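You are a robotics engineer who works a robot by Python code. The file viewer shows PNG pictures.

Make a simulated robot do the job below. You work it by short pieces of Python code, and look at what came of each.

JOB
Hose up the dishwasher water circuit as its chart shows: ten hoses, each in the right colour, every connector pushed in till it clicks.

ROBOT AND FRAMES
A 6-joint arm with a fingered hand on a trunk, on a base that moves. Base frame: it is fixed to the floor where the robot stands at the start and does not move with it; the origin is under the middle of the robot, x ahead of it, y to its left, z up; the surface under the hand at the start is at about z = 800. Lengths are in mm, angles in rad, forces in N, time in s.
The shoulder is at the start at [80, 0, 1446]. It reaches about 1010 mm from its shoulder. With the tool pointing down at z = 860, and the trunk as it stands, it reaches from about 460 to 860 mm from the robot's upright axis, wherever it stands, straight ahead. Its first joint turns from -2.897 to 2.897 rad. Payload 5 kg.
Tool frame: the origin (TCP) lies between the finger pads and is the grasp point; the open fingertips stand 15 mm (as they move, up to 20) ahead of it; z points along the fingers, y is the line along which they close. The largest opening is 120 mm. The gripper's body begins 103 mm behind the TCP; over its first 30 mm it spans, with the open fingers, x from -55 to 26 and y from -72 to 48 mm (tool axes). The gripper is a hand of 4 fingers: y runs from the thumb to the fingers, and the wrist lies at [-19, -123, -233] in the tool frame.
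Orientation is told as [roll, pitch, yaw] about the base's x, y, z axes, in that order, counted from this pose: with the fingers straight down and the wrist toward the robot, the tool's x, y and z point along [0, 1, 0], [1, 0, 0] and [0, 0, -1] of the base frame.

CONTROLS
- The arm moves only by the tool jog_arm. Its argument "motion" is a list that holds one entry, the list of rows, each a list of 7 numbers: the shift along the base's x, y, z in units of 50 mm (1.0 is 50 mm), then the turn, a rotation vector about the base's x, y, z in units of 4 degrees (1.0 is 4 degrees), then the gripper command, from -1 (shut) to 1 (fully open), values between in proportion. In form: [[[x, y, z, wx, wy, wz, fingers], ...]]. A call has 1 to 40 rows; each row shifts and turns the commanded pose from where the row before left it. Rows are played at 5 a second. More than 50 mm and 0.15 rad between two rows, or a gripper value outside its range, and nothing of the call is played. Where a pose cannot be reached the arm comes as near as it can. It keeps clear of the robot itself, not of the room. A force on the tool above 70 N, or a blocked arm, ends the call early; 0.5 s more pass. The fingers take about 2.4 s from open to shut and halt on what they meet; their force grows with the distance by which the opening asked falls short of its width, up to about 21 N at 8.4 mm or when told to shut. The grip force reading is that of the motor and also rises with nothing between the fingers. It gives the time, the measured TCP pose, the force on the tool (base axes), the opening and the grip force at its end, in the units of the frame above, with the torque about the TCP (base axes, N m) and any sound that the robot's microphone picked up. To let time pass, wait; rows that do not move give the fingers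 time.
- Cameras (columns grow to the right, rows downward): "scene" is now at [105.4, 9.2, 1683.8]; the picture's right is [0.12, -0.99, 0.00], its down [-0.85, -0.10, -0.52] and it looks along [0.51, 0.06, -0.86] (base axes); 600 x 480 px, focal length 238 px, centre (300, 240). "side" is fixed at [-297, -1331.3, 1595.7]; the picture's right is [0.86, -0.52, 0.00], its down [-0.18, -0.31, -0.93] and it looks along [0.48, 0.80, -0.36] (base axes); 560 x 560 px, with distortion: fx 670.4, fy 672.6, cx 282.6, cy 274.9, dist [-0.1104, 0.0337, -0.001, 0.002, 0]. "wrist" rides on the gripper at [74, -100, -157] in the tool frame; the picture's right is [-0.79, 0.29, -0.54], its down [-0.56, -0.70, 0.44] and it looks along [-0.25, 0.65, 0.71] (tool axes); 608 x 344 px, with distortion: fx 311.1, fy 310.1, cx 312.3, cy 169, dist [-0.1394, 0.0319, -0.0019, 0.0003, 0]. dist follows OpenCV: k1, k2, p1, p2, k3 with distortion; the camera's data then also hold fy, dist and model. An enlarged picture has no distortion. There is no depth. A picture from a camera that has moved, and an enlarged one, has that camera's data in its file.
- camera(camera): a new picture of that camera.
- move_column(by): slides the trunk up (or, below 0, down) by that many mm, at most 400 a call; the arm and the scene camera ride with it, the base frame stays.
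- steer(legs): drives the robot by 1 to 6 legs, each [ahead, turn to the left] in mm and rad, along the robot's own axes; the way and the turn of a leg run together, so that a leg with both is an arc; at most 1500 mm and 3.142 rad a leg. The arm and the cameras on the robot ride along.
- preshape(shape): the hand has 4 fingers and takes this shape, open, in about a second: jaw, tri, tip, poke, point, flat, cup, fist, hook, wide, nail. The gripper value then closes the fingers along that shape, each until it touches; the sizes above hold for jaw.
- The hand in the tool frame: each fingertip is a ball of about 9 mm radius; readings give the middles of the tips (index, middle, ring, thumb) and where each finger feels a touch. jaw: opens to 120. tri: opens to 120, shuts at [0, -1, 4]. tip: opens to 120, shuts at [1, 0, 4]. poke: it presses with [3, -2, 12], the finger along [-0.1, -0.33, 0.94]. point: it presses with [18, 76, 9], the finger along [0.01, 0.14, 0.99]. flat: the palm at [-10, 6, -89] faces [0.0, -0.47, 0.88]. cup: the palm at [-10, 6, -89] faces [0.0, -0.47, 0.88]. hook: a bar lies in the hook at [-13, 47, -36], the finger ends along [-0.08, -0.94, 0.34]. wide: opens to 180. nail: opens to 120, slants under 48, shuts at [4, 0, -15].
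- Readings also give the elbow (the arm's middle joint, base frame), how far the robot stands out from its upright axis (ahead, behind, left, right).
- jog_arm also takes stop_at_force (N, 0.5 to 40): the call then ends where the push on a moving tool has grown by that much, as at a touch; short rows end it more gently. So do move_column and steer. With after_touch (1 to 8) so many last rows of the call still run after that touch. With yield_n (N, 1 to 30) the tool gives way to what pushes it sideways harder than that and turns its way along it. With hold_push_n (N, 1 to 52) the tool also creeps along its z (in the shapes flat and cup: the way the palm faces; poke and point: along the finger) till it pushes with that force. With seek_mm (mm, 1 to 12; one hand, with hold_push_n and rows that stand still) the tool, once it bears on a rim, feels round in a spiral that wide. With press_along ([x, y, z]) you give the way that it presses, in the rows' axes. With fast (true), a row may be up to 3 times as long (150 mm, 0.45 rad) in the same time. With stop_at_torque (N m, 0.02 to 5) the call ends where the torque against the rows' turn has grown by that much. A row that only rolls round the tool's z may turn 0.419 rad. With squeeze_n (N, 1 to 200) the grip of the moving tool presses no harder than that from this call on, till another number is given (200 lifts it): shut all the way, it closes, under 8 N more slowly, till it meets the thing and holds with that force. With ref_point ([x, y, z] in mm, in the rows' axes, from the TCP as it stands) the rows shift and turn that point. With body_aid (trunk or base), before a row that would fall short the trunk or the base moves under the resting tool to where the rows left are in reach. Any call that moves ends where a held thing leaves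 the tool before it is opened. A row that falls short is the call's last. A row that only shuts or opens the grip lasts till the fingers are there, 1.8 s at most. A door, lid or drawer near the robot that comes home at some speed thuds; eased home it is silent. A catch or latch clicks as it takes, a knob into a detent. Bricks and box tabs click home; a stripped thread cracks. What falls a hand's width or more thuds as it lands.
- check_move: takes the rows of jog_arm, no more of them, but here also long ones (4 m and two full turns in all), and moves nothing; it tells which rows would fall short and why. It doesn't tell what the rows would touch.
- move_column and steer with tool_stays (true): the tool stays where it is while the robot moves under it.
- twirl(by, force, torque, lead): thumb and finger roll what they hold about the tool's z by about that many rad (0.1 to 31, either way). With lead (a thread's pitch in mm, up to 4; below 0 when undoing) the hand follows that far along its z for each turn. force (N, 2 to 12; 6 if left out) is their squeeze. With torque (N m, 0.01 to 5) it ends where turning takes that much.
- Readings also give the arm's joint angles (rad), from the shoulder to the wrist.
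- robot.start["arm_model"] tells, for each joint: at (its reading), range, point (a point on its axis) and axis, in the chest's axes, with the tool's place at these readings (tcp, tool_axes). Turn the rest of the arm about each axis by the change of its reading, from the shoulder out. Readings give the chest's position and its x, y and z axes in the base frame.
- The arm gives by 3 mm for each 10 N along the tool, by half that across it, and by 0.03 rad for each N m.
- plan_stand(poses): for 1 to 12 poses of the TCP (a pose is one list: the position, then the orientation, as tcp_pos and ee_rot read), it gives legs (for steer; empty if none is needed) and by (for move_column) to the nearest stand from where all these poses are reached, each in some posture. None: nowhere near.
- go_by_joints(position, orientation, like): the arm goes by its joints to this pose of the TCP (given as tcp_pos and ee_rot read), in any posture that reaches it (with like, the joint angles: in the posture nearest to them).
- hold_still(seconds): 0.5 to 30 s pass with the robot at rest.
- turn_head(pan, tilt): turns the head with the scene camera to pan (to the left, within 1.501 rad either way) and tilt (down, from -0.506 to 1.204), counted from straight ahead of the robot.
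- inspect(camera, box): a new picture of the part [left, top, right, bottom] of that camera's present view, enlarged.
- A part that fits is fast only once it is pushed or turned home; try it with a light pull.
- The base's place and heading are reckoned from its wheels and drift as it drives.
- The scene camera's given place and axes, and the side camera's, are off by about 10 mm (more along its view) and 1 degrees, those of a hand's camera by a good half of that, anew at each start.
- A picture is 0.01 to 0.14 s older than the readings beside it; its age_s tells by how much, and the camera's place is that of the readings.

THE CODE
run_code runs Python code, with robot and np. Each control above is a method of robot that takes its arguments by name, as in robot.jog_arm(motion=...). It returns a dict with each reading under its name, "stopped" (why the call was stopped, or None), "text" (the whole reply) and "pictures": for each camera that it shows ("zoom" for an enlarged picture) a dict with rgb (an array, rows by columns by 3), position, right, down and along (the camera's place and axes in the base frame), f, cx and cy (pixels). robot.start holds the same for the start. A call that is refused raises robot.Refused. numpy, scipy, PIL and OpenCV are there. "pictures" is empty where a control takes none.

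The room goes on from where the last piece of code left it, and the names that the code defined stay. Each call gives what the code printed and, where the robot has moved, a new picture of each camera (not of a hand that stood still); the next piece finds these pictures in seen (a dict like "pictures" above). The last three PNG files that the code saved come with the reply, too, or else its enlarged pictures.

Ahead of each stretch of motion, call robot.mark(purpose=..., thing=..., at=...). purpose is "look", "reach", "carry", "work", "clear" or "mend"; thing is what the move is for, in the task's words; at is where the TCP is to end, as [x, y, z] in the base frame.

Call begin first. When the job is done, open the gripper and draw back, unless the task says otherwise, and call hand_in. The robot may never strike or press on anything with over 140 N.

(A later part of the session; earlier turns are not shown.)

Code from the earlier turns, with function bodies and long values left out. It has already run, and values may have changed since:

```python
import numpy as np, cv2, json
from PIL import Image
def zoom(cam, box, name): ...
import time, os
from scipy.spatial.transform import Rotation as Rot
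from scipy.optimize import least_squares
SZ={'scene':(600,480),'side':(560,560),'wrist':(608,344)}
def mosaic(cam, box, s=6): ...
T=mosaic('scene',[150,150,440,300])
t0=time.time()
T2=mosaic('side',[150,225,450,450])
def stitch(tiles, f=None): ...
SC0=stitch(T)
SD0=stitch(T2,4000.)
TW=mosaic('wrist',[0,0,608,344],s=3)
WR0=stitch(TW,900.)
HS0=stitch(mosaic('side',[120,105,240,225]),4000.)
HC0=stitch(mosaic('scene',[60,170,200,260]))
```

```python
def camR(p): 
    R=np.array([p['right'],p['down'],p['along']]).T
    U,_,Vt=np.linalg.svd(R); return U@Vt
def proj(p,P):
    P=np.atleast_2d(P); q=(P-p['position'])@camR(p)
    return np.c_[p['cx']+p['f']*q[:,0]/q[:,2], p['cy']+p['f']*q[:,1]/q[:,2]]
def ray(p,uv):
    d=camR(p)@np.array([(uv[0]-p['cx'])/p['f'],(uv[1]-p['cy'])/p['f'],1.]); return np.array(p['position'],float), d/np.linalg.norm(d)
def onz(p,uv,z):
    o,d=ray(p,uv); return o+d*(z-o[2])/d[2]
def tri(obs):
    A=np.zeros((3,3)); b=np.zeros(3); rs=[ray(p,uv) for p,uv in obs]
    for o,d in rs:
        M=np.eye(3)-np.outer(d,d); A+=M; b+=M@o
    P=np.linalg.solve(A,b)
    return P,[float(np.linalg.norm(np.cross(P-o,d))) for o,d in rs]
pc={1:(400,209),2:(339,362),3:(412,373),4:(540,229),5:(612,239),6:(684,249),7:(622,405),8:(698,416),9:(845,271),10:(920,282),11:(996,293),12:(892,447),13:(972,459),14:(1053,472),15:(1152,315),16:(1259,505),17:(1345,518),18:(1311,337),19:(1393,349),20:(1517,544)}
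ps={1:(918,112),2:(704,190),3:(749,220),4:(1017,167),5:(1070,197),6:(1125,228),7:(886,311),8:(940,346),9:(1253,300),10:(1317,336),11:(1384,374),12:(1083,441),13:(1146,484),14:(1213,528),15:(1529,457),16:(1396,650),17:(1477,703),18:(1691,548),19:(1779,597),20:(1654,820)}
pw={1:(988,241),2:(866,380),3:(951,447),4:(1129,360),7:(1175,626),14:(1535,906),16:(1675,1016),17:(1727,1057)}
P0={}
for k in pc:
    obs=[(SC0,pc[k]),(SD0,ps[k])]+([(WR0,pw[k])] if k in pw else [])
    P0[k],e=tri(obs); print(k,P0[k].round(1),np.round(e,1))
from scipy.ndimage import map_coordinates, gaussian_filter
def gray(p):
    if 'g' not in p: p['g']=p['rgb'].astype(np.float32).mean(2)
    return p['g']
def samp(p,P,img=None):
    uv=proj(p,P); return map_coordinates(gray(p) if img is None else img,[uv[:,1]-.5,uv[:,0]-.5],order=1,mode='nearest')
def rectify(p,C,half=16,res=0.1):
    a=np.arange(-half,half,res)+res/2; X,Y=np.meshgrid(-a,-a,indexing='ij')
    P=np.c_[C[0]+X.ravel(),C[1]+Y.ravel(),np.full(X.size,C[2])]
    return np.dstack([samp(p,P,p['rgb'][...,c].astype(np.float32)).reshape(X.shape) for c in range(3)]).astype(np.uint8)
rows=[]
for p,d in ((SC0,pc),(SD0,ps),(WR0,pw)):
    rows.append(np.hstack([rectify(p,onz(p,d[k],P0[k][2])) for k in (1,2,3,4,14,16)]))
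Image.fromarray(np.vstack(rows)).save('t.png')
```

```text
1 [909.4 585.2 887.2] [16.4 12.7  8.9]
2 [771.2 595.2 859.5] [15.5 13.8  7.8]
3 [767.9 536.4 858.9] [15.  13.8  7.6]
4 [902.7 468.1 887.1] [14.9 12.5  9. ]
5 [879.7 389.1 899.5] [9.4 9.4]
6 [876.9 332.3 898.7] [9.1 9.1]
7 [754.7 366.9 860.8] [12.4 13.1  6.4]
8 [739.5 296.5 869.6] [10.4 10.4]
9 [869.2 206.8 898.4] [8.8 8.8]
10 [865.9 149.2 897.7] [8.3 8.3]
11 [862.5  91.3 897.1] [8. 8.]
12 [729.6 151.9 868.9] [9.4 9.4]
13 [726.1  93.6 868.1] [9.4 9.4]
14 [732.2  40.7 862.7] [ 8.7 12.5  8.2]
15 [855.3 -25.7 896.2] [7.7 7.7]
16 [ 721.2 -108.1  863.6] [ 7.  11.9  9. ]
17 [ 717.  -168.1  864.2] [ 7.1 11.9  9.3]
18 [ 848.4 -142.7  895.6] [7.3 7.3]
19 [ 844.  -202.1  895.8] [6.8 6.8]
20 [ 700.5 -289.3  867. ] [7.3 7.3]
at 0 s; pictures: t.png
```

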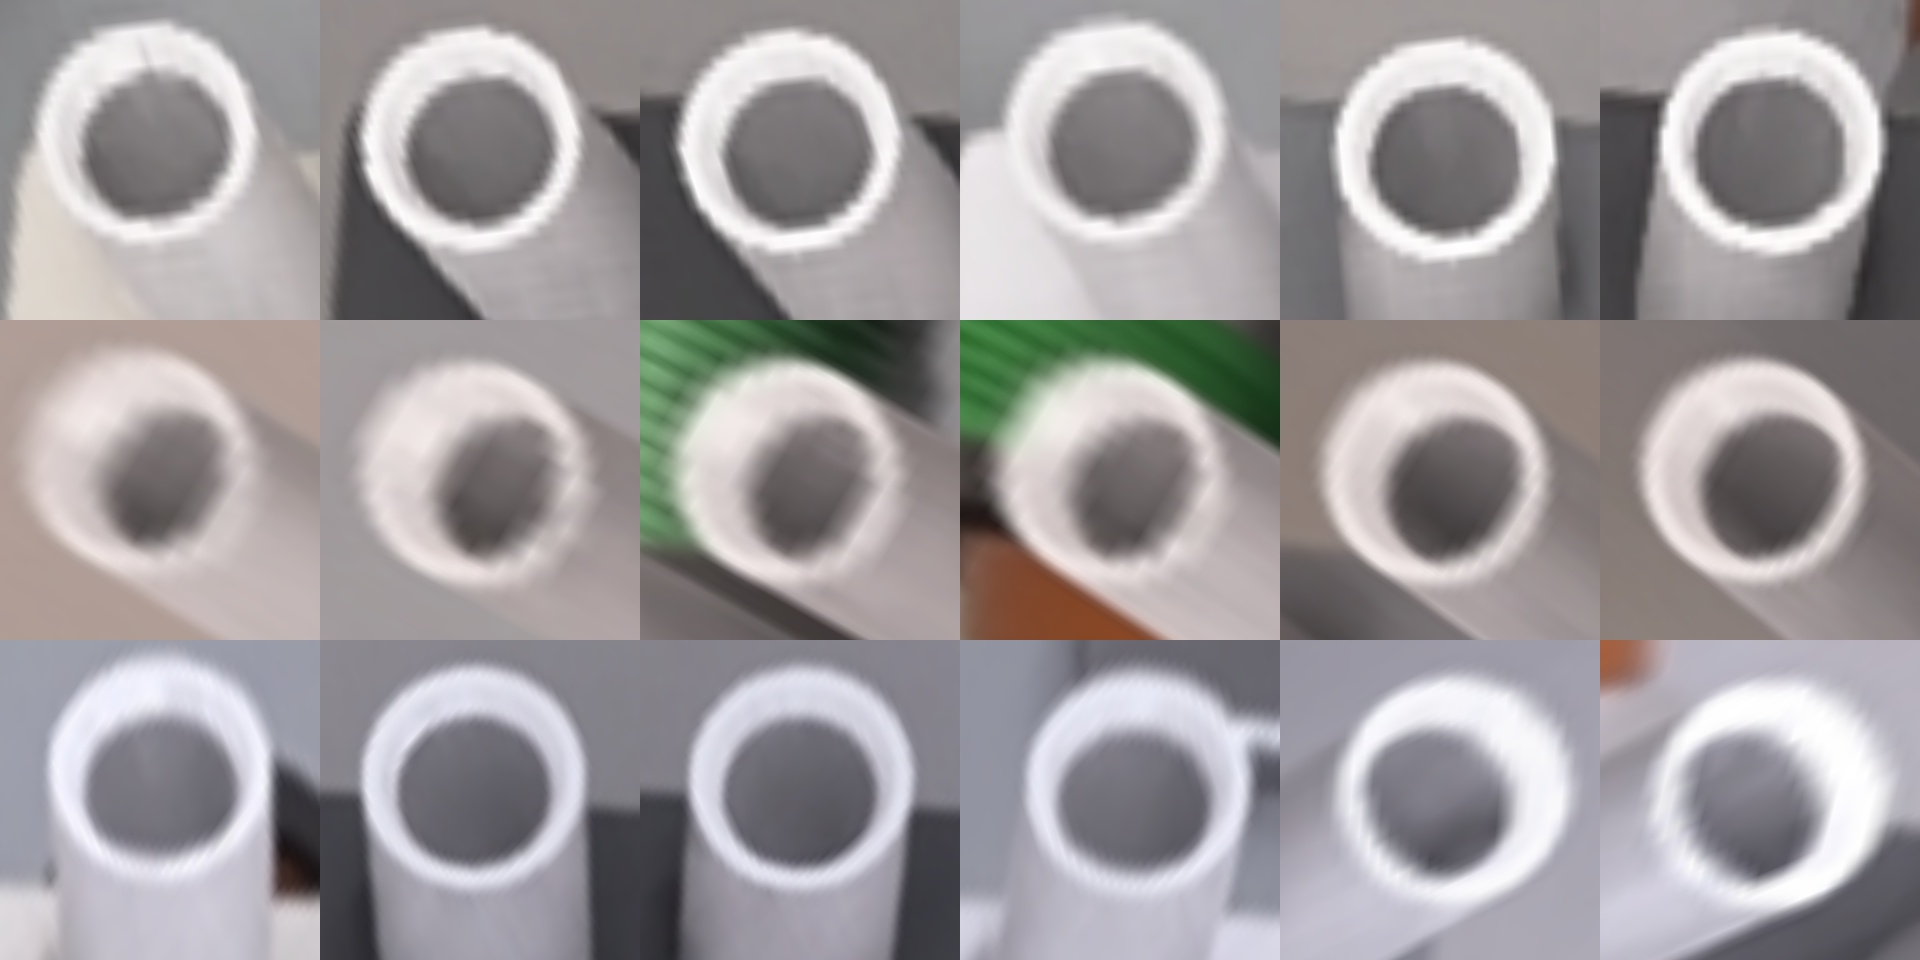

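```python
def ringfit(p,uv,z,r0=10.8,search=3.5,show=False):
    C=onz(p,uv,z); th=np.linspace(0,2*np.pi,72,endpoint=False); U=np.c_[np.cos(th),np.sin(th),0*th]
    best=None
    g=np.arange(-search,search+.01,0.35)
    D=np.array([[a,b,0] for a in g for b in g])
    Pi=(C+D[:,None,:]+U[None]*(r0-0.7)).reshape(-1,3); Po=(C+D[:,None,:]+U[None]*(r0+0.7)).reshape(-1,3)
    s=(samp(p,Pi)-samp(p,Po)).reshape(len(D),-1)
    sc=np.tanh(s/15).sum(1); C=C+D[np.argmax(sc)]; r=r0
    for it in range(3):
        rr=np.arange(-1.3,1.31,0.05)
        prof=samp(p,(C+U[:,None,:]*(r+rr)[None,:,None]).reshape(-1,3)).reshape(len(th),-1)
        d=-gaussian_filter(prof,(0,3),order=(0,1),mode='nearest')
        i=d.argmax(1); w=np.minimum(d.max(1),1.5).clip(0,None)*((i>1)&(i<len(rr)-2))
        res=least_squares(lambda x:w*(U[:,:2]@x[:2]+x[2]-rr[i]),[0,0,0],loss='soft_l1',f_scale=0.15)
        C=C+np.r_[res.x[:2],0]; r+=res.x[2]
    return proj(p,C)[0], r
OB={'sc':{},'sd':{},'wr':{}}
for n,p,d in (('sc',SC0,pc),('sd',SD0,ps),('wr',WR0,pw)):
    for k in d:
        uv,r=ringfit(p,d[k],P0[k][2]); OB[n][k]=uv; print(n,k,(uv-d[k]).round(1),round(r,2))
```

```text
sc 1 [-0.4 -2.5] 10.91
sc 2 [-0.2 -2.1] 11.0
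sc 3 [-0.6 -1.9] 10.98
sc 4 [ 0.5 -2.6] 10.95
sc 5 [ 0.1 -2.5] 10.77
sc 6 [ 0.8 -2.2] 10.83
sc 7 [ 0.2 -1.2] 10.96
sc 8 [ 0.4 -0.4] 10.87
sc 9 [ 0.2 -1.6] 10.92
sc 10 [ 0.6 -1.9] 10.93
sc 11 [ 1.1 -2.1] 10.89
sc 12 [ 1.3 -1. ] 10.99
sc 13 [ 1.1 -0.6] 10.97
sc 14 [ 0.9 -1. ] 11.02
sc 15 [ 0.9 -2.1] 11.09
sc 16 [ 1.7 -1.8] 11.08
sc 17 [ 0.4 -1.7] 11.07
sc 18 [ 1.9 -1.4] 11.01
sc 19 [ 1.3 -2. ] 11.0
sc 20 [ 1.5 -1. ] 11.03
sd 1 [ 0.7 -1.3] 11.14
sd 2 [ 0.4 -0.4] 11.16
sd 3 [ 0.1 -0.8] 11.21
sd 4 [ 0.1 -0.7] 11.28
sd 5 [-0.5 -0.8] 10.98
sd 6 [-0.4 -0.8] 11.01
sd 7 [ 0.5 -0.6] 11.25
sd 8 [-0.5 -0.4] 10.98
sd 9 [ 0.1 -0.3] 11.07
sd 10 [ 0.  -0.2] 10.96
sd 11 [ 0.3 -0.3] 10.96
sd 12 [0.9 0.3] 11.01
sd 13 [ 0.9 -0.9] 10.98
sd 14 [ 0.4 -0.6] 11.09
sd 15 [ 0.5 -1.2] 10.92
sd 16 [ 0.6 -1.1] 11.04
sd 17 [ 0.6 -0.4] 11.06
sd 18 [ 0.3 -1. ] 10.97
sd 19 [ 0.4 -0.4] 10.96
sd 20 [0.9 0.3] 10.95
wr 1 [ 1.7 -2.2] 11.14
wr 2 [ 0.8 -2.9] 11.12
wr 3 [ 1.6 -2.1] 11.17
wr 4 [2.7 0.4] 11.23
wr 7 [ 0.2 -5.8] 11.2
wr 14 [ 1.3 -0.3] 11.4
wr 16 [0.8 0.1] 11.59
wr 17 [0.9 0.3] 11.69
at 0 s; pictures: none, as the robot has not moved
```

```python
CAL={'side':np.zeros(6),'scene':np.zeros(6),'wrist':np.zeros(6)}
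EP={0:np.zeros(3)}   # base epoch corrections: world = Rz(yaw)*(p-c)+c+dxy
EPC={0:np.zeros(3)}
epoch=0
for p,n in ((SC0,'scene'),(HC0,'scene'),(SD0,'side'),(HS0,'side'),(WR0,'wrist')): p['cam']=n; p['ep']=0; p['R0']=camR(p); p['p0']=np.array(p['position'],float)
def ep_T(e,EPv=None):
    v=(EPv or EP)[e]; R=Rot.from_rotvec([0,0,v[2]]).as_matrix(); c=EPC[e]
    return R, c-R@c+np.r_[v[:2],0]
def corr(p,CALv=None,EPv=None,extra=None):
    c=(CALv or CAL)[p['cam']]
    R=p['R0']@Rot.from_rotvec(c[:3]).as_matrix(); o=p['p0']+p['R0']@c[3:]
    if p['cam']!='side':
        Re,te=ep_T(p['ep'],EPv); R=Re@R; o=Re@o+te
    if extra is not None:
        R=Rot.from_rotvec(extra[:3]).as_matrix()@R; o=o+extra[3:]
    return R,o
def apply(p):
    R,o=corr(p,extra=p.get('extra')); p['position']=o; p['right'],p['down'],p['along']=R.T; return p
OBS=[] # pic, id, uv, sigma
for n,p in (('sc',SC0),('sd',SD0),('wr',WR0)):
    for k,uv in OB[n].items():
        OBS.append((p,k,np.array(uv),0.4 if not (n=='wr' and k>=7) else 1.2))
man={'sFL':[(SC0,(277,437)),(SD0,(599,262)),(WR0,(707,411))],'sFR':[(SC0,(1560,646)),(SD0,(1630,1023))],
't3':[(SC0,(478,431)),(SD0,(768,329)),(WR0,(961,540))],'t1':[(SC0,(474,292)),(WR0,(975,363))],
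't8':[(SC0,(757,474)),(SD0,(961,466))],'t14':[(SC0,(1103,531)),(SD0,(1241,665))],'t17':[(SC0,(1386,575)),(SD0,(1511,857))],
'cBL':[(SC0,(324,53)),(SD0,(1118,97))],'cFL':[(HC0,(426,601)),(SD0,(59,261))]}
for k,l in man.items():
    P0[k]=tri(l)[0]
    for p,uv in l: OBS.append((p,k,np.array(uv,float),1.5))
PT=dict(P0)
FRONT=[2,3,7,8,12,13,14,16,17,20]; BACK=[1,4,5,6,9,10,11,15,18,19]
EXTRA=[] # extra residual functions
def BA(verbose=True):
    global CAL,EP,PT
    ids=list(PT.keys()); eps=[e for e in EP if e!=0]
    pics=[]; 
    for o in OBS:
        if not any(o[0] is q for q in pics): pics.append(o[0])
    mov=[q for q in pics if q['cam']!='side']
    def unpack(x):
        C={n:x[6*i:6*i+6] for i,n in enumerate(('side','scene','wrist'))}; i=18
        E={0:np.zeros(3)}
        for e in eps: E[e]=x[i:i+3]; i+=3
        X={}
        for q in mov: X[id(q)]=x[i:i+6]; i+=6
        P={k:x[i+3*j:i+3*j+3] for j,k in enumerate(ids)}
        return C,E,X,P
    x0=np.concatenate([CAL['side'],CAL['scene'],CAL['wrist']]+[EP[e] for e in eps]+[q.get('extra',np.zeros(6)) for q in mov]+[PT[k] for k in ids])
    def f(x,det=False):
        C,E,X,P=unpack(x); r=[]
        RO={id(q):corr(q,C,E,X.get(id(q))) for q in pics}
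        for p,k,uv,s in OBS:
            R,o=RO[id(p)]; q=(P[k]-o)@R
            r.append((np.array([p['cx']+p['f']*q[0]/q[2],p['cy']+p['f']*q[1]/q[2]])-uv)/s)
        if det: return r
        for n,k in (('side',1),('scene',1),('wrist',.55)):
            r.append(C[n][:3]/(0.012*k)); r.append(C[n][3:]/(np.array([7,7,12])*k))
        for e in eps: r.append(E[e]/np.array([20,20,0.03]))
        for q in mov: r.append(X[id(q)]/np.array([.001,.001,.001,.5,.5,.5]))
        for row in (FRONT,BACK):
            z=np.array([P[k][2] for k in row]); r.append((z-z.mean())/0.15)
        r.append([(P['cBL'][2]-P['cFL'][2])/1.,(P['sFL'][2]-P['sFR'][2])/.5])
        for g in EXTRA: r.append(np.atleast_1d(g(C,E,P,RO)))
        return np.concatenate(r)
    res=least_squares(f,x0,x_scale='jac',loss='soft_l1',f_scale=2.0)
    CAL,EP,X,PT=unpack(res.x)
    for q in mov: q['extra']=X[id(q)]
    for q in pics: apply(q)
    if verbose:
        print('cost',res.cost)
        for n in CAL: print(n,np.degrees(CAL[n][:3]).round(2),CAL[n][3:].round(1))
        print({e:np.round(v,4) for e,v in EP.items()})
        for o,r in zip(OBS,f(res.x,True)):
            if np.abs(r).max()>2.5: print('res',o[0]['cam'],o[1],(r*o[3]).round(1))
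    return res
res=BA()
for k in PT: print(k,PT[k].round(1))
for p in (HS0,HC0): apply(p)
```

```text
cost 4.39178884814425
side [0.24 0.31 0.22] [3.  0.5 6.5]
scene [-0.07 -0.83 -0.02] [  2.    0.1 -10.3]
wrist [0.11 0.03 0.73] [-0.9  0.3 -0.7]
{0: array([0., 0., 0.])}
1 [918.8 592.5 891. ]
2 [778.8 603.2 863.1]
3 [774.3 543.3 863.1]
4 [909.6 472.7 891. ]
5 [904.9 413.  891. ]
6 [900.4 353.1 891. ]
7 [761.2 373.8 863.1]
8 [756.6 314.  863.1]
9 [890.5 223.4 891. ]
10 [885.9 163.6 891. ]
11 [881.3 103.7 891. ]
12 [745.1 164.4 863.1]
13 [740.5 104.5 863.1]
14 [735.9  44.7 863.1]
15 [872.1 -16.  891. ]
16 [ 724.4 -105.   863.1]
17 [ 719.8 -164.9  863.1]
18 [ 862.9 -135.9  891. ]
19 [ 858.4 -195.7  891. ]
20 [ 710.6 -284.7  863.1]
sFL [740.3 663.7 807.3]
sFR [ 664.4 -327.8  807.3]
t3 [763.1 504.  811. ]
t1 [908.5 553.8 809.7]
t8 [745.3 274.7 811.7]
t14 [724.    4.7 811.6]
t17 [ 708.3 -204.7  811.6]
cBL [1214.5  807.6  796.2]
cFL [479.  864.5 796.2]
at 0 s; pictures: none, as the robot has not moved
```

```python
def crop(p,C,half=40,size=480,marks=None,lines=None):
    """window round 3D point C, half width in mm; returns pic-like dict"""
    uv=proj(p,C)[0]; d=(np.array(C)-p['position'])@p['along']; h=half*p['f']/d; s=size/(2*h)
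    M=np.array([[s,0,(0.5-(uv[0]-h))*s-0.5],[0,s,(0.5-(uv[1]-h))*s-0.5]])
    q={k:p[k] for k in p if k not in('rgb','g')}
    q['rgb']=cv2.warpAffine(p['rgb'],M,(size,size),flags=cv2.INTER_CUBIC)
    q['f']=p['f']*s; q['cx']=(p['cx']-(uv[0]-h))*s; q['cy']=(p['cy']-(uv[1]-h))*s
    return q
def save(name,*ims,cols=None):
    ims=[i['rgb'] if isinstance(i,dict) else i for i in ims]
    cols=cols or len(ims); rows=[]
    for r in range(0,len(ims),cols):
        row=ims[r:r+cols]; H=max(i.shape[0] for i in row)
        rows.append(np.hstack([np.pad(i,((0,H-i.shape[0]),(0,0),(0,0))) for i in row]))
    W=max(r.shape[1] for r in rows)
    Image.fromarray(np.vstack([np.pad(r,((0,0),(0,W-r.shape[1]),(0,0))) for r in rows])).save(name)
# o-ring centres in scene and side
for a,b in (((1763,937),(1383,1315)),((1338,849),(1017,962)),((1739,773),(1646,1219)),((1571,697),(1547,1051)),((1018,692),(913,701)),((765,601),(801,533))):
    print(tri([(SC0,a),(SD0,b)]))
P,_=tri([(SC0,(1714,932)),(SD0,(1333,1276))]); print(P)
def topview(p,x0,x1,y0,y1,z,res):
    xs=np.arange(x1,x0,-res)-res/2; ys=np.arange(y1,y0,-res)-res/2; X,Y=np.meshgrid(xs,ys,indexing='ij')
    P=np.c_[X.ravel(),Y.ravel(),np.full(X.size,z)]
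    return np.dstack([samp(p,P,p['rgb'][...,c].astype(np.float32)).reshape(X.shape) for c in range(3)]).astype(np.uint8)
Pa=onz(SC0,(1100,868),P[2]); Pb=onz(SC0,(980,687),P[2]); Pw=onz(WR0,(440,690),P[2])
save('t.png',topview(SC0,Pa[0]-25,Pa[0]+25,Pa[1]-40,Pa[1]+50,P[2],.1),topview(SC0,Pb[0]-25,Pb[0]+25,Pb[1]-50,Pb[1]+40,P[2],.1),crop(WR0,Pw,45,900),crop(SD0,P,45,900),cols=2)
```

```text
(array([ 459.04246777, -435.84145298,  810.81150608]), [0.7304359955628279, 0.7304359955628578])
(array([ 486.89776265, -169.3380806 ,  810.60088789]), [0.7683733633763679, 0.7683733633762622])
(array([ 574.82484112, -437.58786016,  810.4972853 ]), [0.6668562963256756, 0.6668562963258924])
(array([ 620.94417964, -330.6094285 ,  810.1596631 ]), [0.6767144448714889, 0.676714444871228])
(array([578.16130079,  53.02094662, 810.99443323]), [1.1414984640142274, 1.141498464014342])
(array([632.52603691, 245.28944327, 810.44977908]), [0.5157802755253013, 0.51578027552507])
[ 459.86483659 -406.6810991   809.12920377]
at 0 s; pictures: t.png
```

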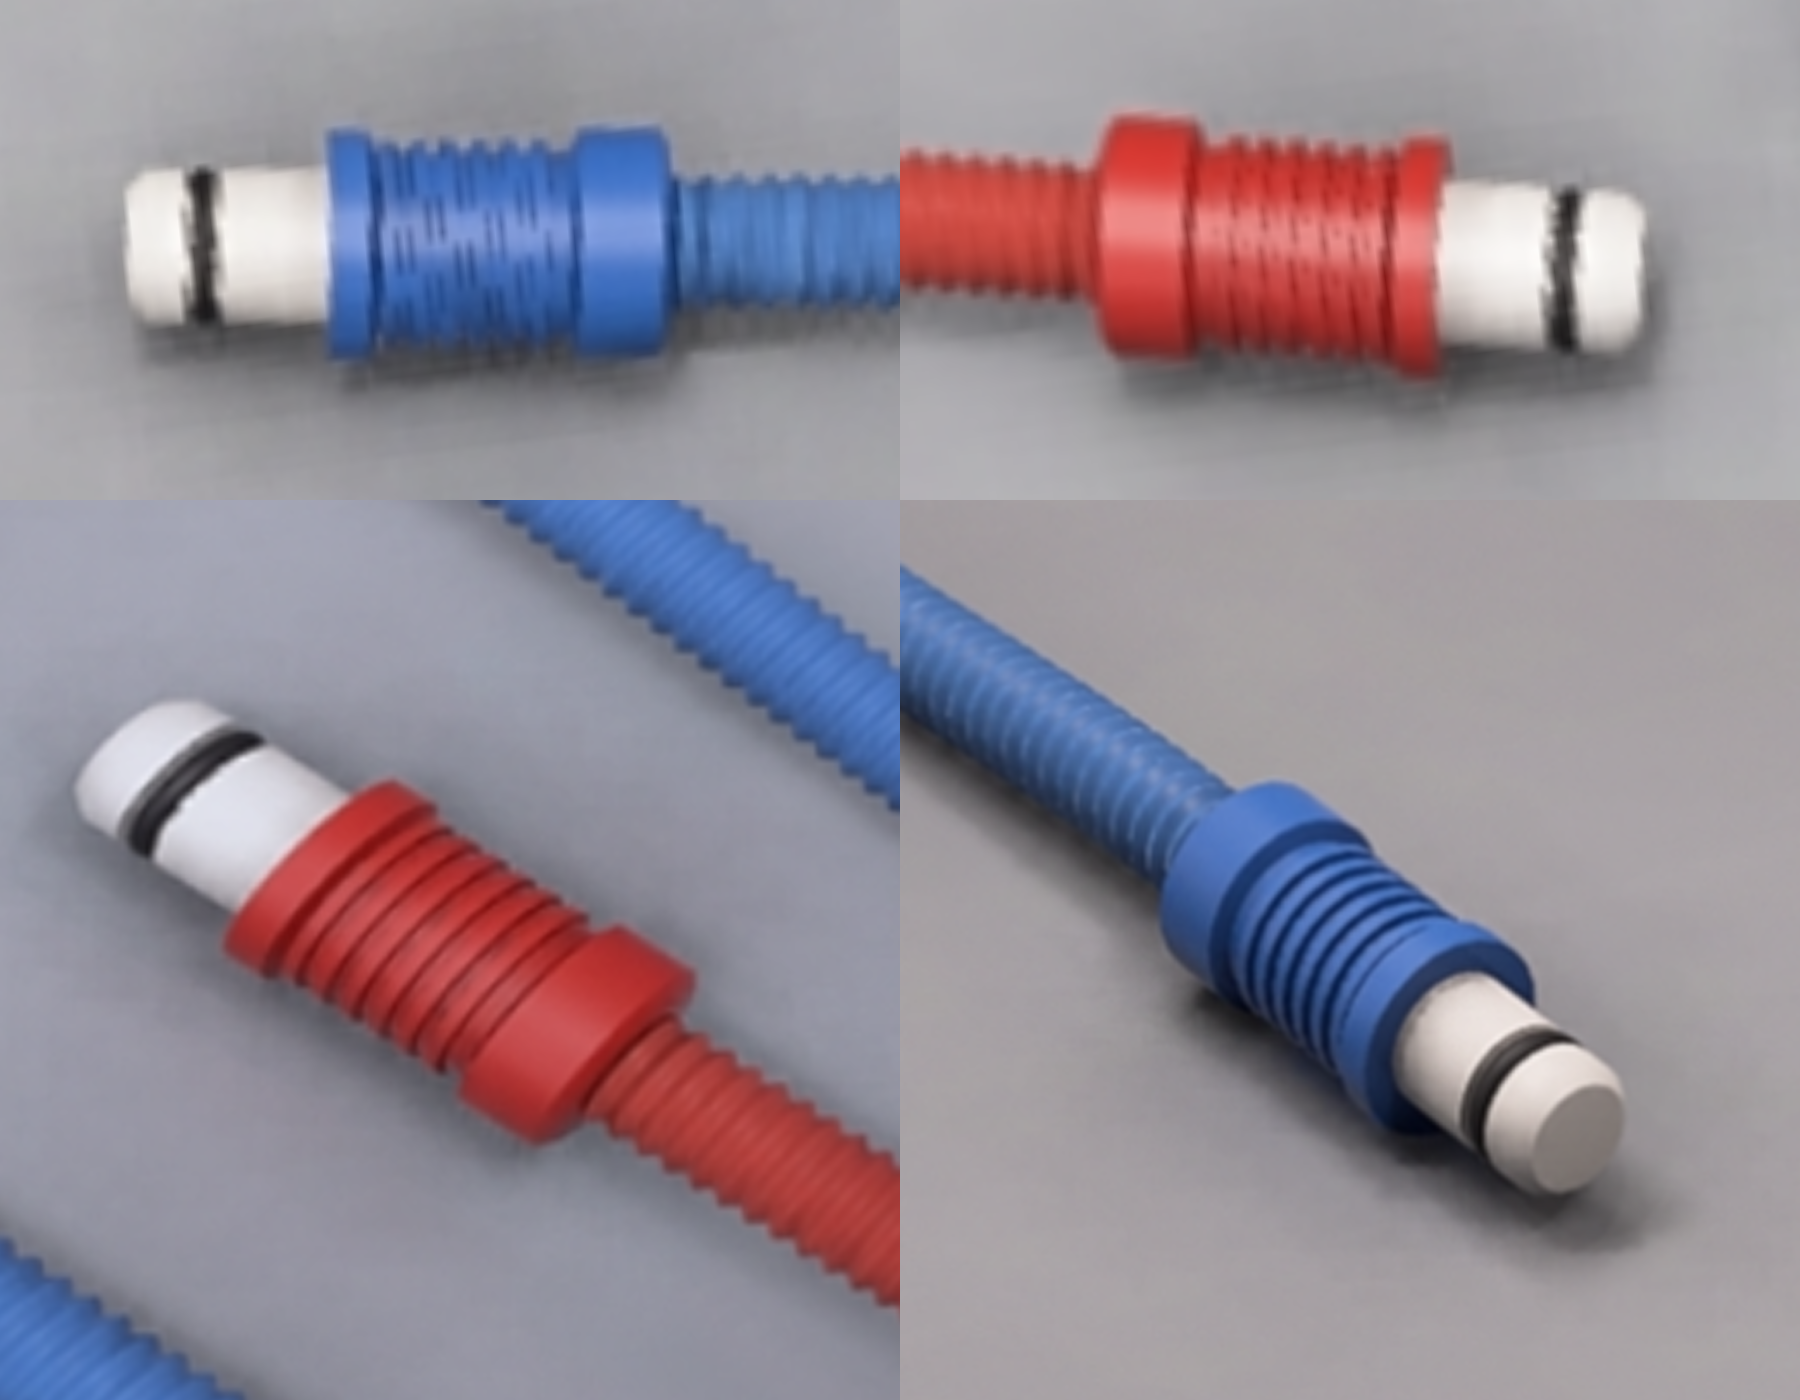

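```python
# plug profile: s measured from the nose tip backwards
PROF=[(0,5.0),(2.5,7.0),(20,7.0),(20,10.5),(24,10.5),(24,9.3),(44.5,9.3),(44.5,10.5),(53.5,10.5)]
def perp(n):
    a=np.cross(n,[0,0,1.]); 
    if np.linalg.norm(a)<0.1: a=np.cross(n,[1.,0,0])
    a/=np.linalg.norm(a); return a,np.cross(n,a)
def unit(v): v=np.array(v,float); return v/np.linalg.norm(v)
def drawplug(p,tip,n,img=None,col=(255,255,0)):
    img=p['rgb'].copy() if img is None else img
    a,b=perp(n); th=np.linspace(0,2*np.pi,40)
    v=unit(tip-n*27-p['position']); side=unit(np.cross(n,v))
    for s,r in [(0,5),(7.5,7),(20,10.5),(53.5,10.5)]:
        C=tip-n*s; uv=proj(p,C+r*(np.outer(np.cos(th),a)+np.outer(np.sin(th),b)))
        cv2.polylines(img,[((uv-.5)*16).astype(np.int32)],True,col,1,cv2.LINE_AA,4)
    for sg in (1,-1):
        uv=proj(p,np.array([tip-n*s+sg*r*side for s,r in PROF]))
        cv2.polylines(img,[((uv-.5)*16).astype(np.int32)],False,col,1,cv2.LINE_AA,4)
    return img
def plug_edges(p,tip,n):
    """3D edge points and 3D outward directions"""
    v=unit(tip-n*27-p['position']); side=unit(np.cross(n,v)); front=np.cross(n,side); 
    if front@v>0: front=-front
    P=[];D=[];K=[]
    for sg in (1,-1):
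        for s in (3.5,5,10,12,14,16,18): P.append(tip-n*s+sg*7*side); D.append(sg*side); K.append('n')
        for s in (21,22,23,46,47.5,49,50.5,52): P.append(tip-n*s+sg*10.5*side); D.append(sg*side); K.append('c')
        for s in (27,30,33,36,39,42): P.append(tip-n*s+sg*9.3*side); D.append(sg*side); K.append('r')
    toward=(n@v)<0
    for t in np.linspace(-1.1,1.1,7):
        u=np.cos(t)*front+np.sin(t)*side
        P.append(tip-n*7.5+7*u); D.append(n); K.append('o')
        P.append(tip-n*20+(7 if toward else 10.5)*u); D.append(n); K.append('f')
    return np.array(P),np.array(D),np.array(K)
def rgbs(p,uv):
    return np.stack([map_coordinates(p['rgb'][...,c],[uv[...,1]-.5,uv[...,0]-.5],order=1,mode='nearest',output=np.float32) for c in range(3)],-1)
def plugfit(pics,tip,n,z=None,win=(2.5,1.5,1.0),prior=None,verbose=False):
    tip=np.array(tip,float); n=unit(n); tip0=tip.copy(); n0=n.copy()
    for w in win:
        items=[]
        for p in pics:
            P,D,K=plug_edges(p,tip,n); uv=proj(p,P); d=proj(p,P+D)-uv
            mmpx=p['f']/((tip-p['position'])@p['along']); d/=np.linalg.norm(d,axis=1)[:,None]
            t=np.arange(-w-0.6,w+0.61,0.1)*mmpx
            c=rgbs(p,uv[:,None,:]+d[:,None,:]*t[None,:,None])
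            g=np.linalg.norm(gaussian_filter(c,(0,3,0),order=(0,1,0),mode='nearest'),axis=2)
            dark=gaussian_filter(c.mean(2),(0,7),order=(0,2),mode='nearest')*7
            g[K=='o']=dark[K=='o'].clip(0,None)
            g[:,:6]=0; g[:,-6:]=0
            i=g.argmax(1); wt=np.tanh(g.max(1)/4)*((i>6)&(i<len(t)-7))*np.where(K=='r',.5,1)
            items.append((p,uv+d*t[i][:,None],d,wt,mmpx))
        a,b=perp(n); mid=tip-n*27
        def mk(x):
            nn=unit(n+a*x[3]/27+b*x[4]/27); return mid+x[:3]+nn*27,nn
        def f(x):
            t_,n_=mk(x); r=[]
            for p,uv,d,wt,mmpx in items:
                P,_,_=plug_edges(p,t_,n_); r.append(wt*((proj(p,P)-uv)*d).sum(1)/mmpx)
            if z is not None: r.append([(t_[2]-z)*10,n_[2]*300])
            r.append((t_-tip0)*0.02); r.append((n_-n0)*0.5)
            if prior is not None: r.append(prior(t_,n_))
            return np.concatenate(r)
        res=least_squares(f,np.zeros(5),loss='cauchy',f_scale=0.35)
        tip,n=mk(res.x)
    return tip,n
ZP=810.3
raw={'G1':[(WR0,(428,458),(528,398)),(SC0,(402,137),(376,178))],
'R1':[(SC0,(188,509),(260,519)),(SC0,(776,602),(700,589))],
'R2':[(SC0,(408,589),(483,600)),(SC0,(1029,694),(952,683))],
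'B1':[(WR0,(260,435),(393,515)),(SC0,(640,684),(560,671))],
'R3':[(WR0,(356,640),(488,713)),(SC0,(741,757),(659,744))],
'B2':[(SD0,(127,252),(158,283)),(SC0,(563,788),(480,774))],
'B3':[(SC0,(691,684),(767,700)),(SC0,(1349,851),(1265,830))],
'G2':[(SC0,(930,592),(1004,603)),(SC0,(1582,698),(1498,687))],
'K':[(SC0,(1069,661),(1145,672)),(SC0,(1749,774),(1662,762))],
'B4':[(SC0,(1043,862),(1127,870)),(SC0,(1775,938),(1682,929))]}
HOSE={}; ims=[]
for h,l in raw.items():
    HOSE[h]=[]
    for p,a,b in l:
        t=onz(p,a,ZP); r=onz(p,b,ZP); n=unit(t-r); t=(t+r)/2+n*26.7
        t,n=plugfit([p],t,n,z=ZP); HOSE[h].append((t,n))
        q=crop(p,t-n*27,38,380); ims.append(drawplug(q,t,n))
    print(h,[(t.round(1).tolist(),round(np.degrees(np.arctan2(n[1],n[0])),1)) for t,n in HOSE[h]],round(np.linalg.norm(HOSE[h][0][0]-HOSE[h][1][0]),1))
save('t.png',*ims,cols=5)
for a,b in ((1,2),(3,4),(5,7),(6,9),(8,10),(11,12),(13,15),(14,16),(17,18),(19,20)): print(a,b,round(np.linalg.norm((PT[a]-PT[b])[:2]),1))
print(onz(SC0,(1770,239),799.5),onz(SC0,(1858,1078),799.5),onz(SC0,(1400,1003),799.5),onz(HC0,(426,601),799.5))
```

```text
G1 [([626.4, 736.9, 810.3], np.float64(173.0)), ([1086.2, 678.7, 810.3], np.float64(-6.7))] 463.5
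R1 [([663.3, 699.3, 810.3], np.float64(85.9)), ([633.4, 237.7, 810.3], np.float64(-93.7))] 462.6
R2 [([613.5, 506.8, 810.3], np.float64(85.5)), ([578.0, 45.4, 810.3], np.float64(-94.2))] 462.7
B1 [([596.9, 783.5, 810.3], np.float64(84.6)), ([553.9, 321.2, 810.3], np.float64(-95.3))] 464.2
R3 [([542.0, 700.0, 810.3], np.float64(85.5)), ([505.6, 237.4, 810.3], np.float64(-94.4))] 464.0
B2 [([504.6, 813.7, 810.3], np.float64(85.6)), ([469.3, 352.8, 810.3], np.float64(-94.5))] 462.3
B3 [([560.3, 281.3, 810.3], np.float64(80.7)), ([486.8, -175.4, 810.3], np.float64(-99.0))] 462.6
G2 [([655.7, 125.2, 810.3], np.float64(85.4)), ([620.1, -336.4, 810.3], np.float64(-94.2))] 462.9
K [([609.7, 19.4, 810.3], np.float64(85.6)), ([574.2, -442.3, 810.3], np.float64(-94.3))] 463.0
B4 [([456.0, 21.7, 810.3], np.float64(90.4)), ([459.4, -441.3, 810.3], np.float64(-89.5))] 463.0
1 2 140.4
3 4 152.6
5 7 148.9
6 9 130.1
8 10 198.3
11 12 149.1
13 15 178.5
14 16 150.1
17 18 146.0
19 20 172.5
[1107.40546919 -543.86557103  799.5       ] [ 380.14005741 -485.39974169  799.5       ] [ 392.92337281 -210.21069952  799.5       ] [477.66167253 861.33942983 799.5       ]
at 0 s; pictures: t.png
```

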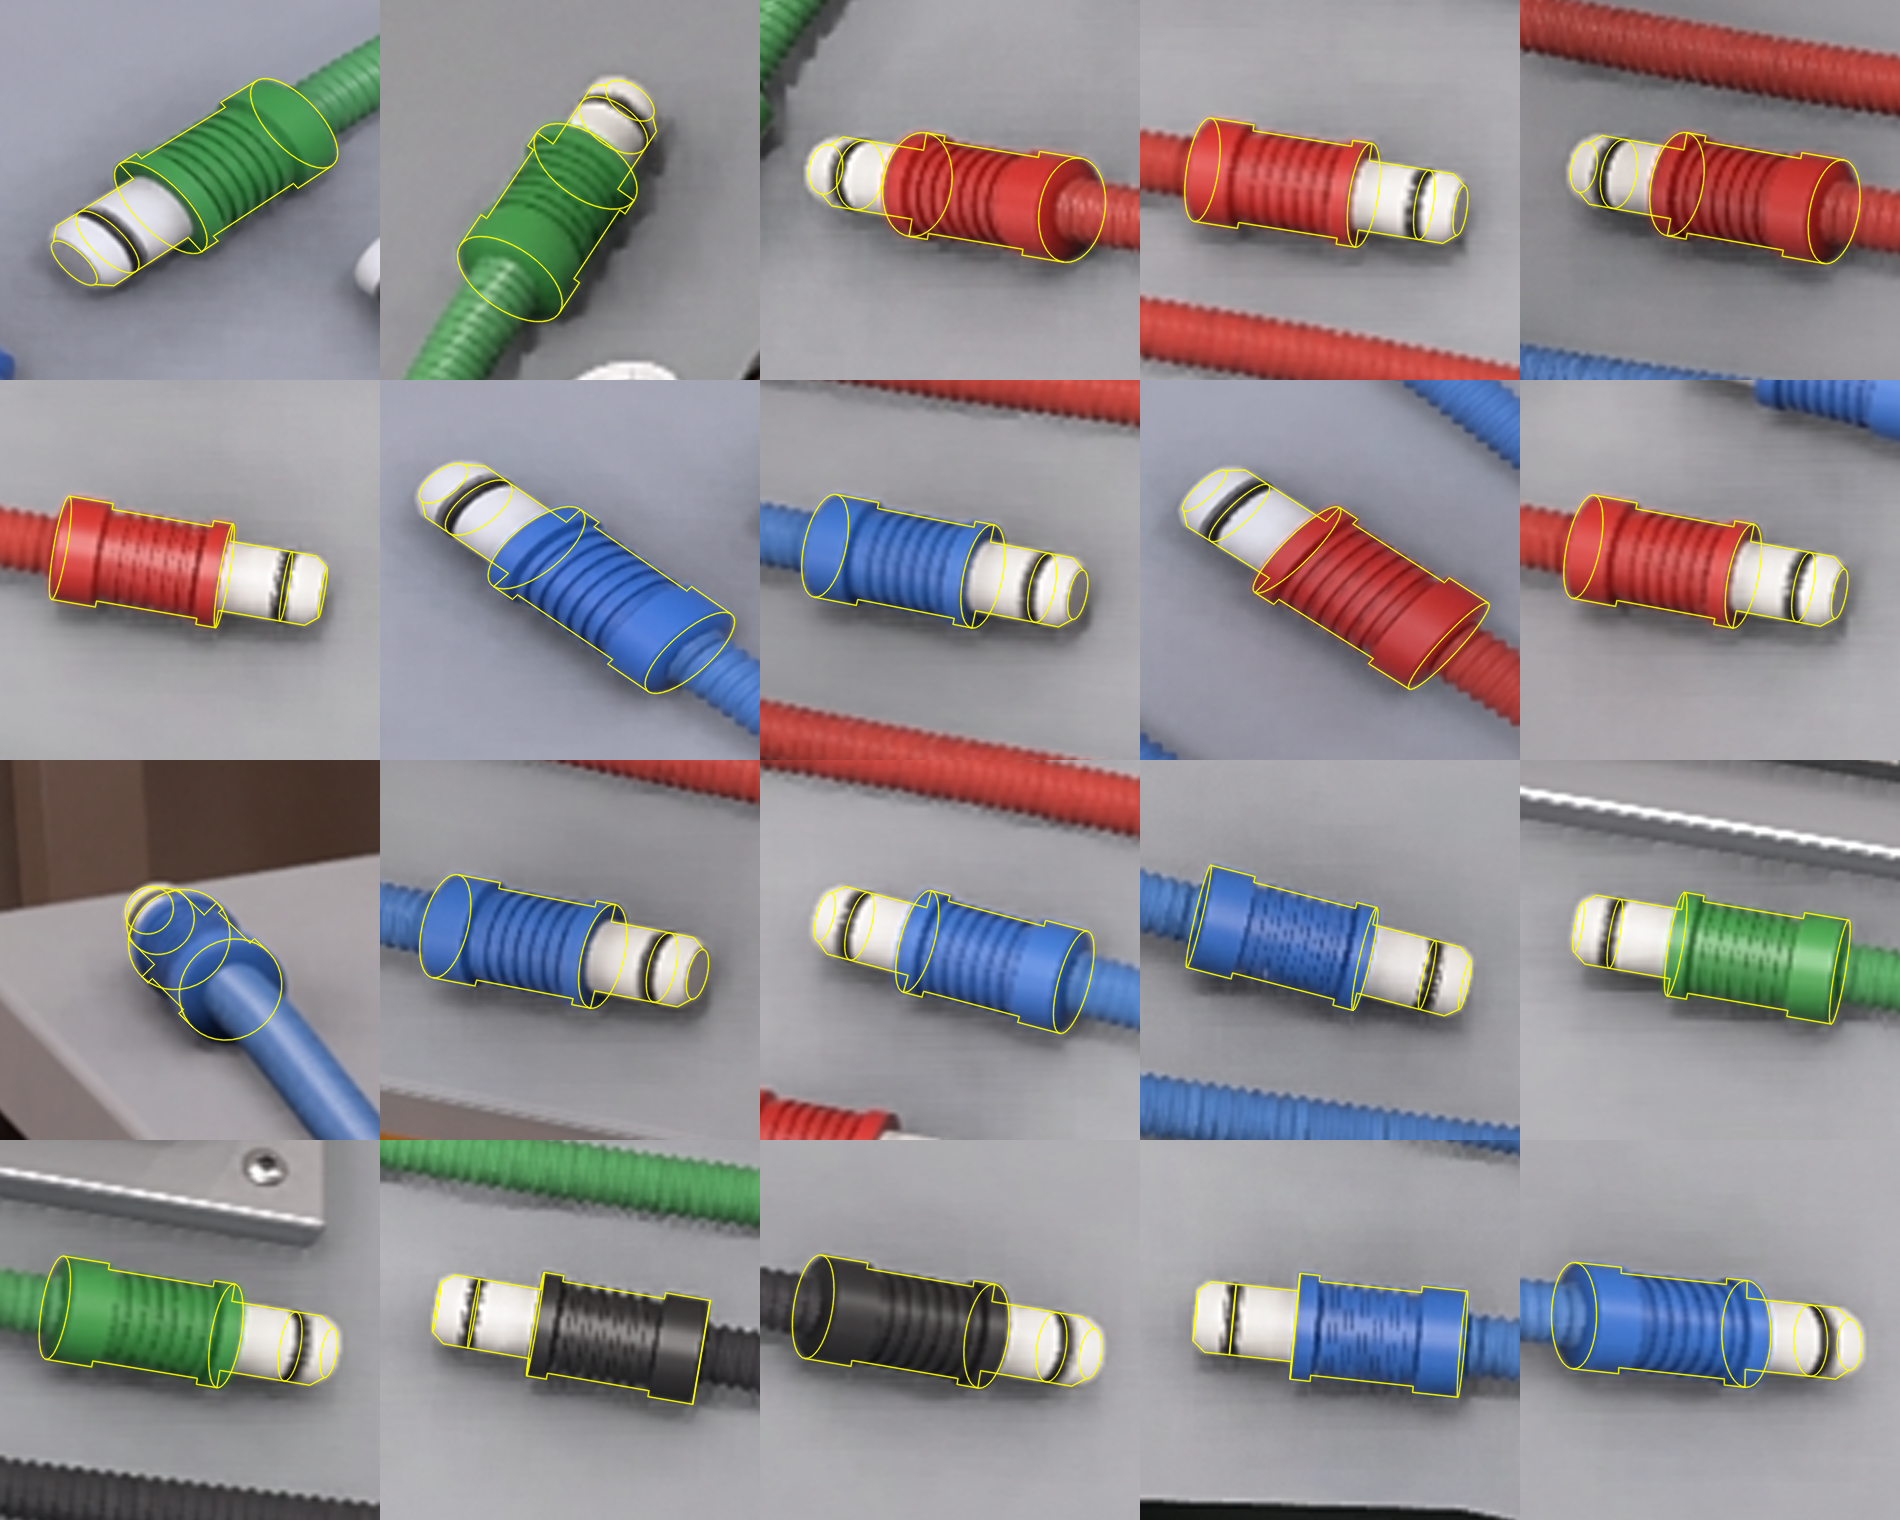

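```python
FULL=stitch(mosaic('side',[0,0,560,560],s=2),1300.); FULL.update(cam='side',ep=0,R0=camR(FULL),p0=np.array(FULL['position'],float)); apply(FULL)
FS=stitch(mosaic('scene',[0,0,600,480],s=2),600.); FS.update(cam='scene',ep=0,R0=camR(FS),p0=np.array(FS['position'],float)); apply(FS)
save('t.png',FULL); save('t2.png',FS)
AM=robot.start['arm_model']
JI=[0,1,3,4,5,6]
AX=np.array(AM['axis'])[JI]; AX/=np.linalg.norm(AX,axis=1)[:,None]; AP=np.array(AM['point'])[JI]; Q0=np.array(AM['at'])[JI]; QR=np.array(AM['range'])[JI]
T0p=np.array(AM['tcp']); T0R=np.array(AM['tool_axes']).T
U_,_,V_=np.linalg.svd(T0R); T0R=U_@V_
def rod(a,t):
    K=np.array([[0,-a[2],a[1]],[a[2],0,-a[0]],[-a[1],a[0],0]]); return np.eye(3)+np.sin(t)*K+(1-np.cos(t))*K@K
def fk(q,full=False):
    R=np.eye(3); t=np.zeros(3); pts=[]; axs=[]
    for i in range(6):
        pts.append(R@AP[i]+t); axs.append(R@AX[i])
        Ri=rod(AX[i],q[i]-Q0[i]); t=R@(AP[i]-Ri@AP[i])+t; R=R@Ri
    if full: return R@T0p+t,R@T0R,np.array(pts),np.array(axs)
    return R@T0p+t,R@T0R
print(fk(np.zeros(6),True))
RREF=np.array([[0,1,0],[1,0,0],[0,0,-1.]]).T
def rpy2R(e): return Rot.from_euler('xyz',e).as_matrix()@RREF
def R2rpy(R): return Rot.from_matrix(R@RREF.T).as_euler('xyz')
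print(T0R.T@(AP[4]-T0p), T0R.T@AX[5], T0R.T@(AP[5]-T0p))
```

```text
(array([   37.99087464,    19.45388739, -1009.0019996 ]), array([[-5.71626910e-05,  7.98714041e-01, -6.01710792e-01],
       [ 9.99999959e-01,  2.15116676e-04,  1.90546725e-04],
       [ 2.81630370e-04, -6.01710756e-01, -7.98714020e-01]]), array([[ 7.99000000e+01, -3.00000000e-01,  1.03100000e+02],
       [ 7.98871152e+01, -2.81097342e-01, -1.89999751e+00],
       [ 1.18629749e+02, -1.13812131e-01, -4.09058837e+02],
       [ 7.99424289e+01, -1.46715215e-01, -5.17767347e+02],
       [ 7.99612540e+01, -5.79973477e-02, -7.48928355e+02],
       [ 7.99467737e+01, -7.48299372e-02, -8.18908492e+02]]), array([[ 9.99999975e-05,  1.99999995e-04, -9.99999975e-01],
       [ 1.97190621e-05, -9.99999984e-01, -1.80027734e-04],
       [ 1.97190621e-05, -9.99999984e-01, -1.80027734e-04],
       [ 9.32365468e-05,  1.87489828e-04, -9.99999978e-01],
       [-8.91884099e-06, -9.99999984e-01, -1.78870461e-04],
       [ 1.19689627e-04,  2.82037473e-04, -9.99999953e-01]]))
[ -19.43562155 -122.99709605 -232.96253127] [4.00263113e-07 6.01806386e-01 7.98642018e-01] [ -19.47757873  -80.87474363 -177.07938833]
at 0 s; pictures: t.png, t2.png
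```

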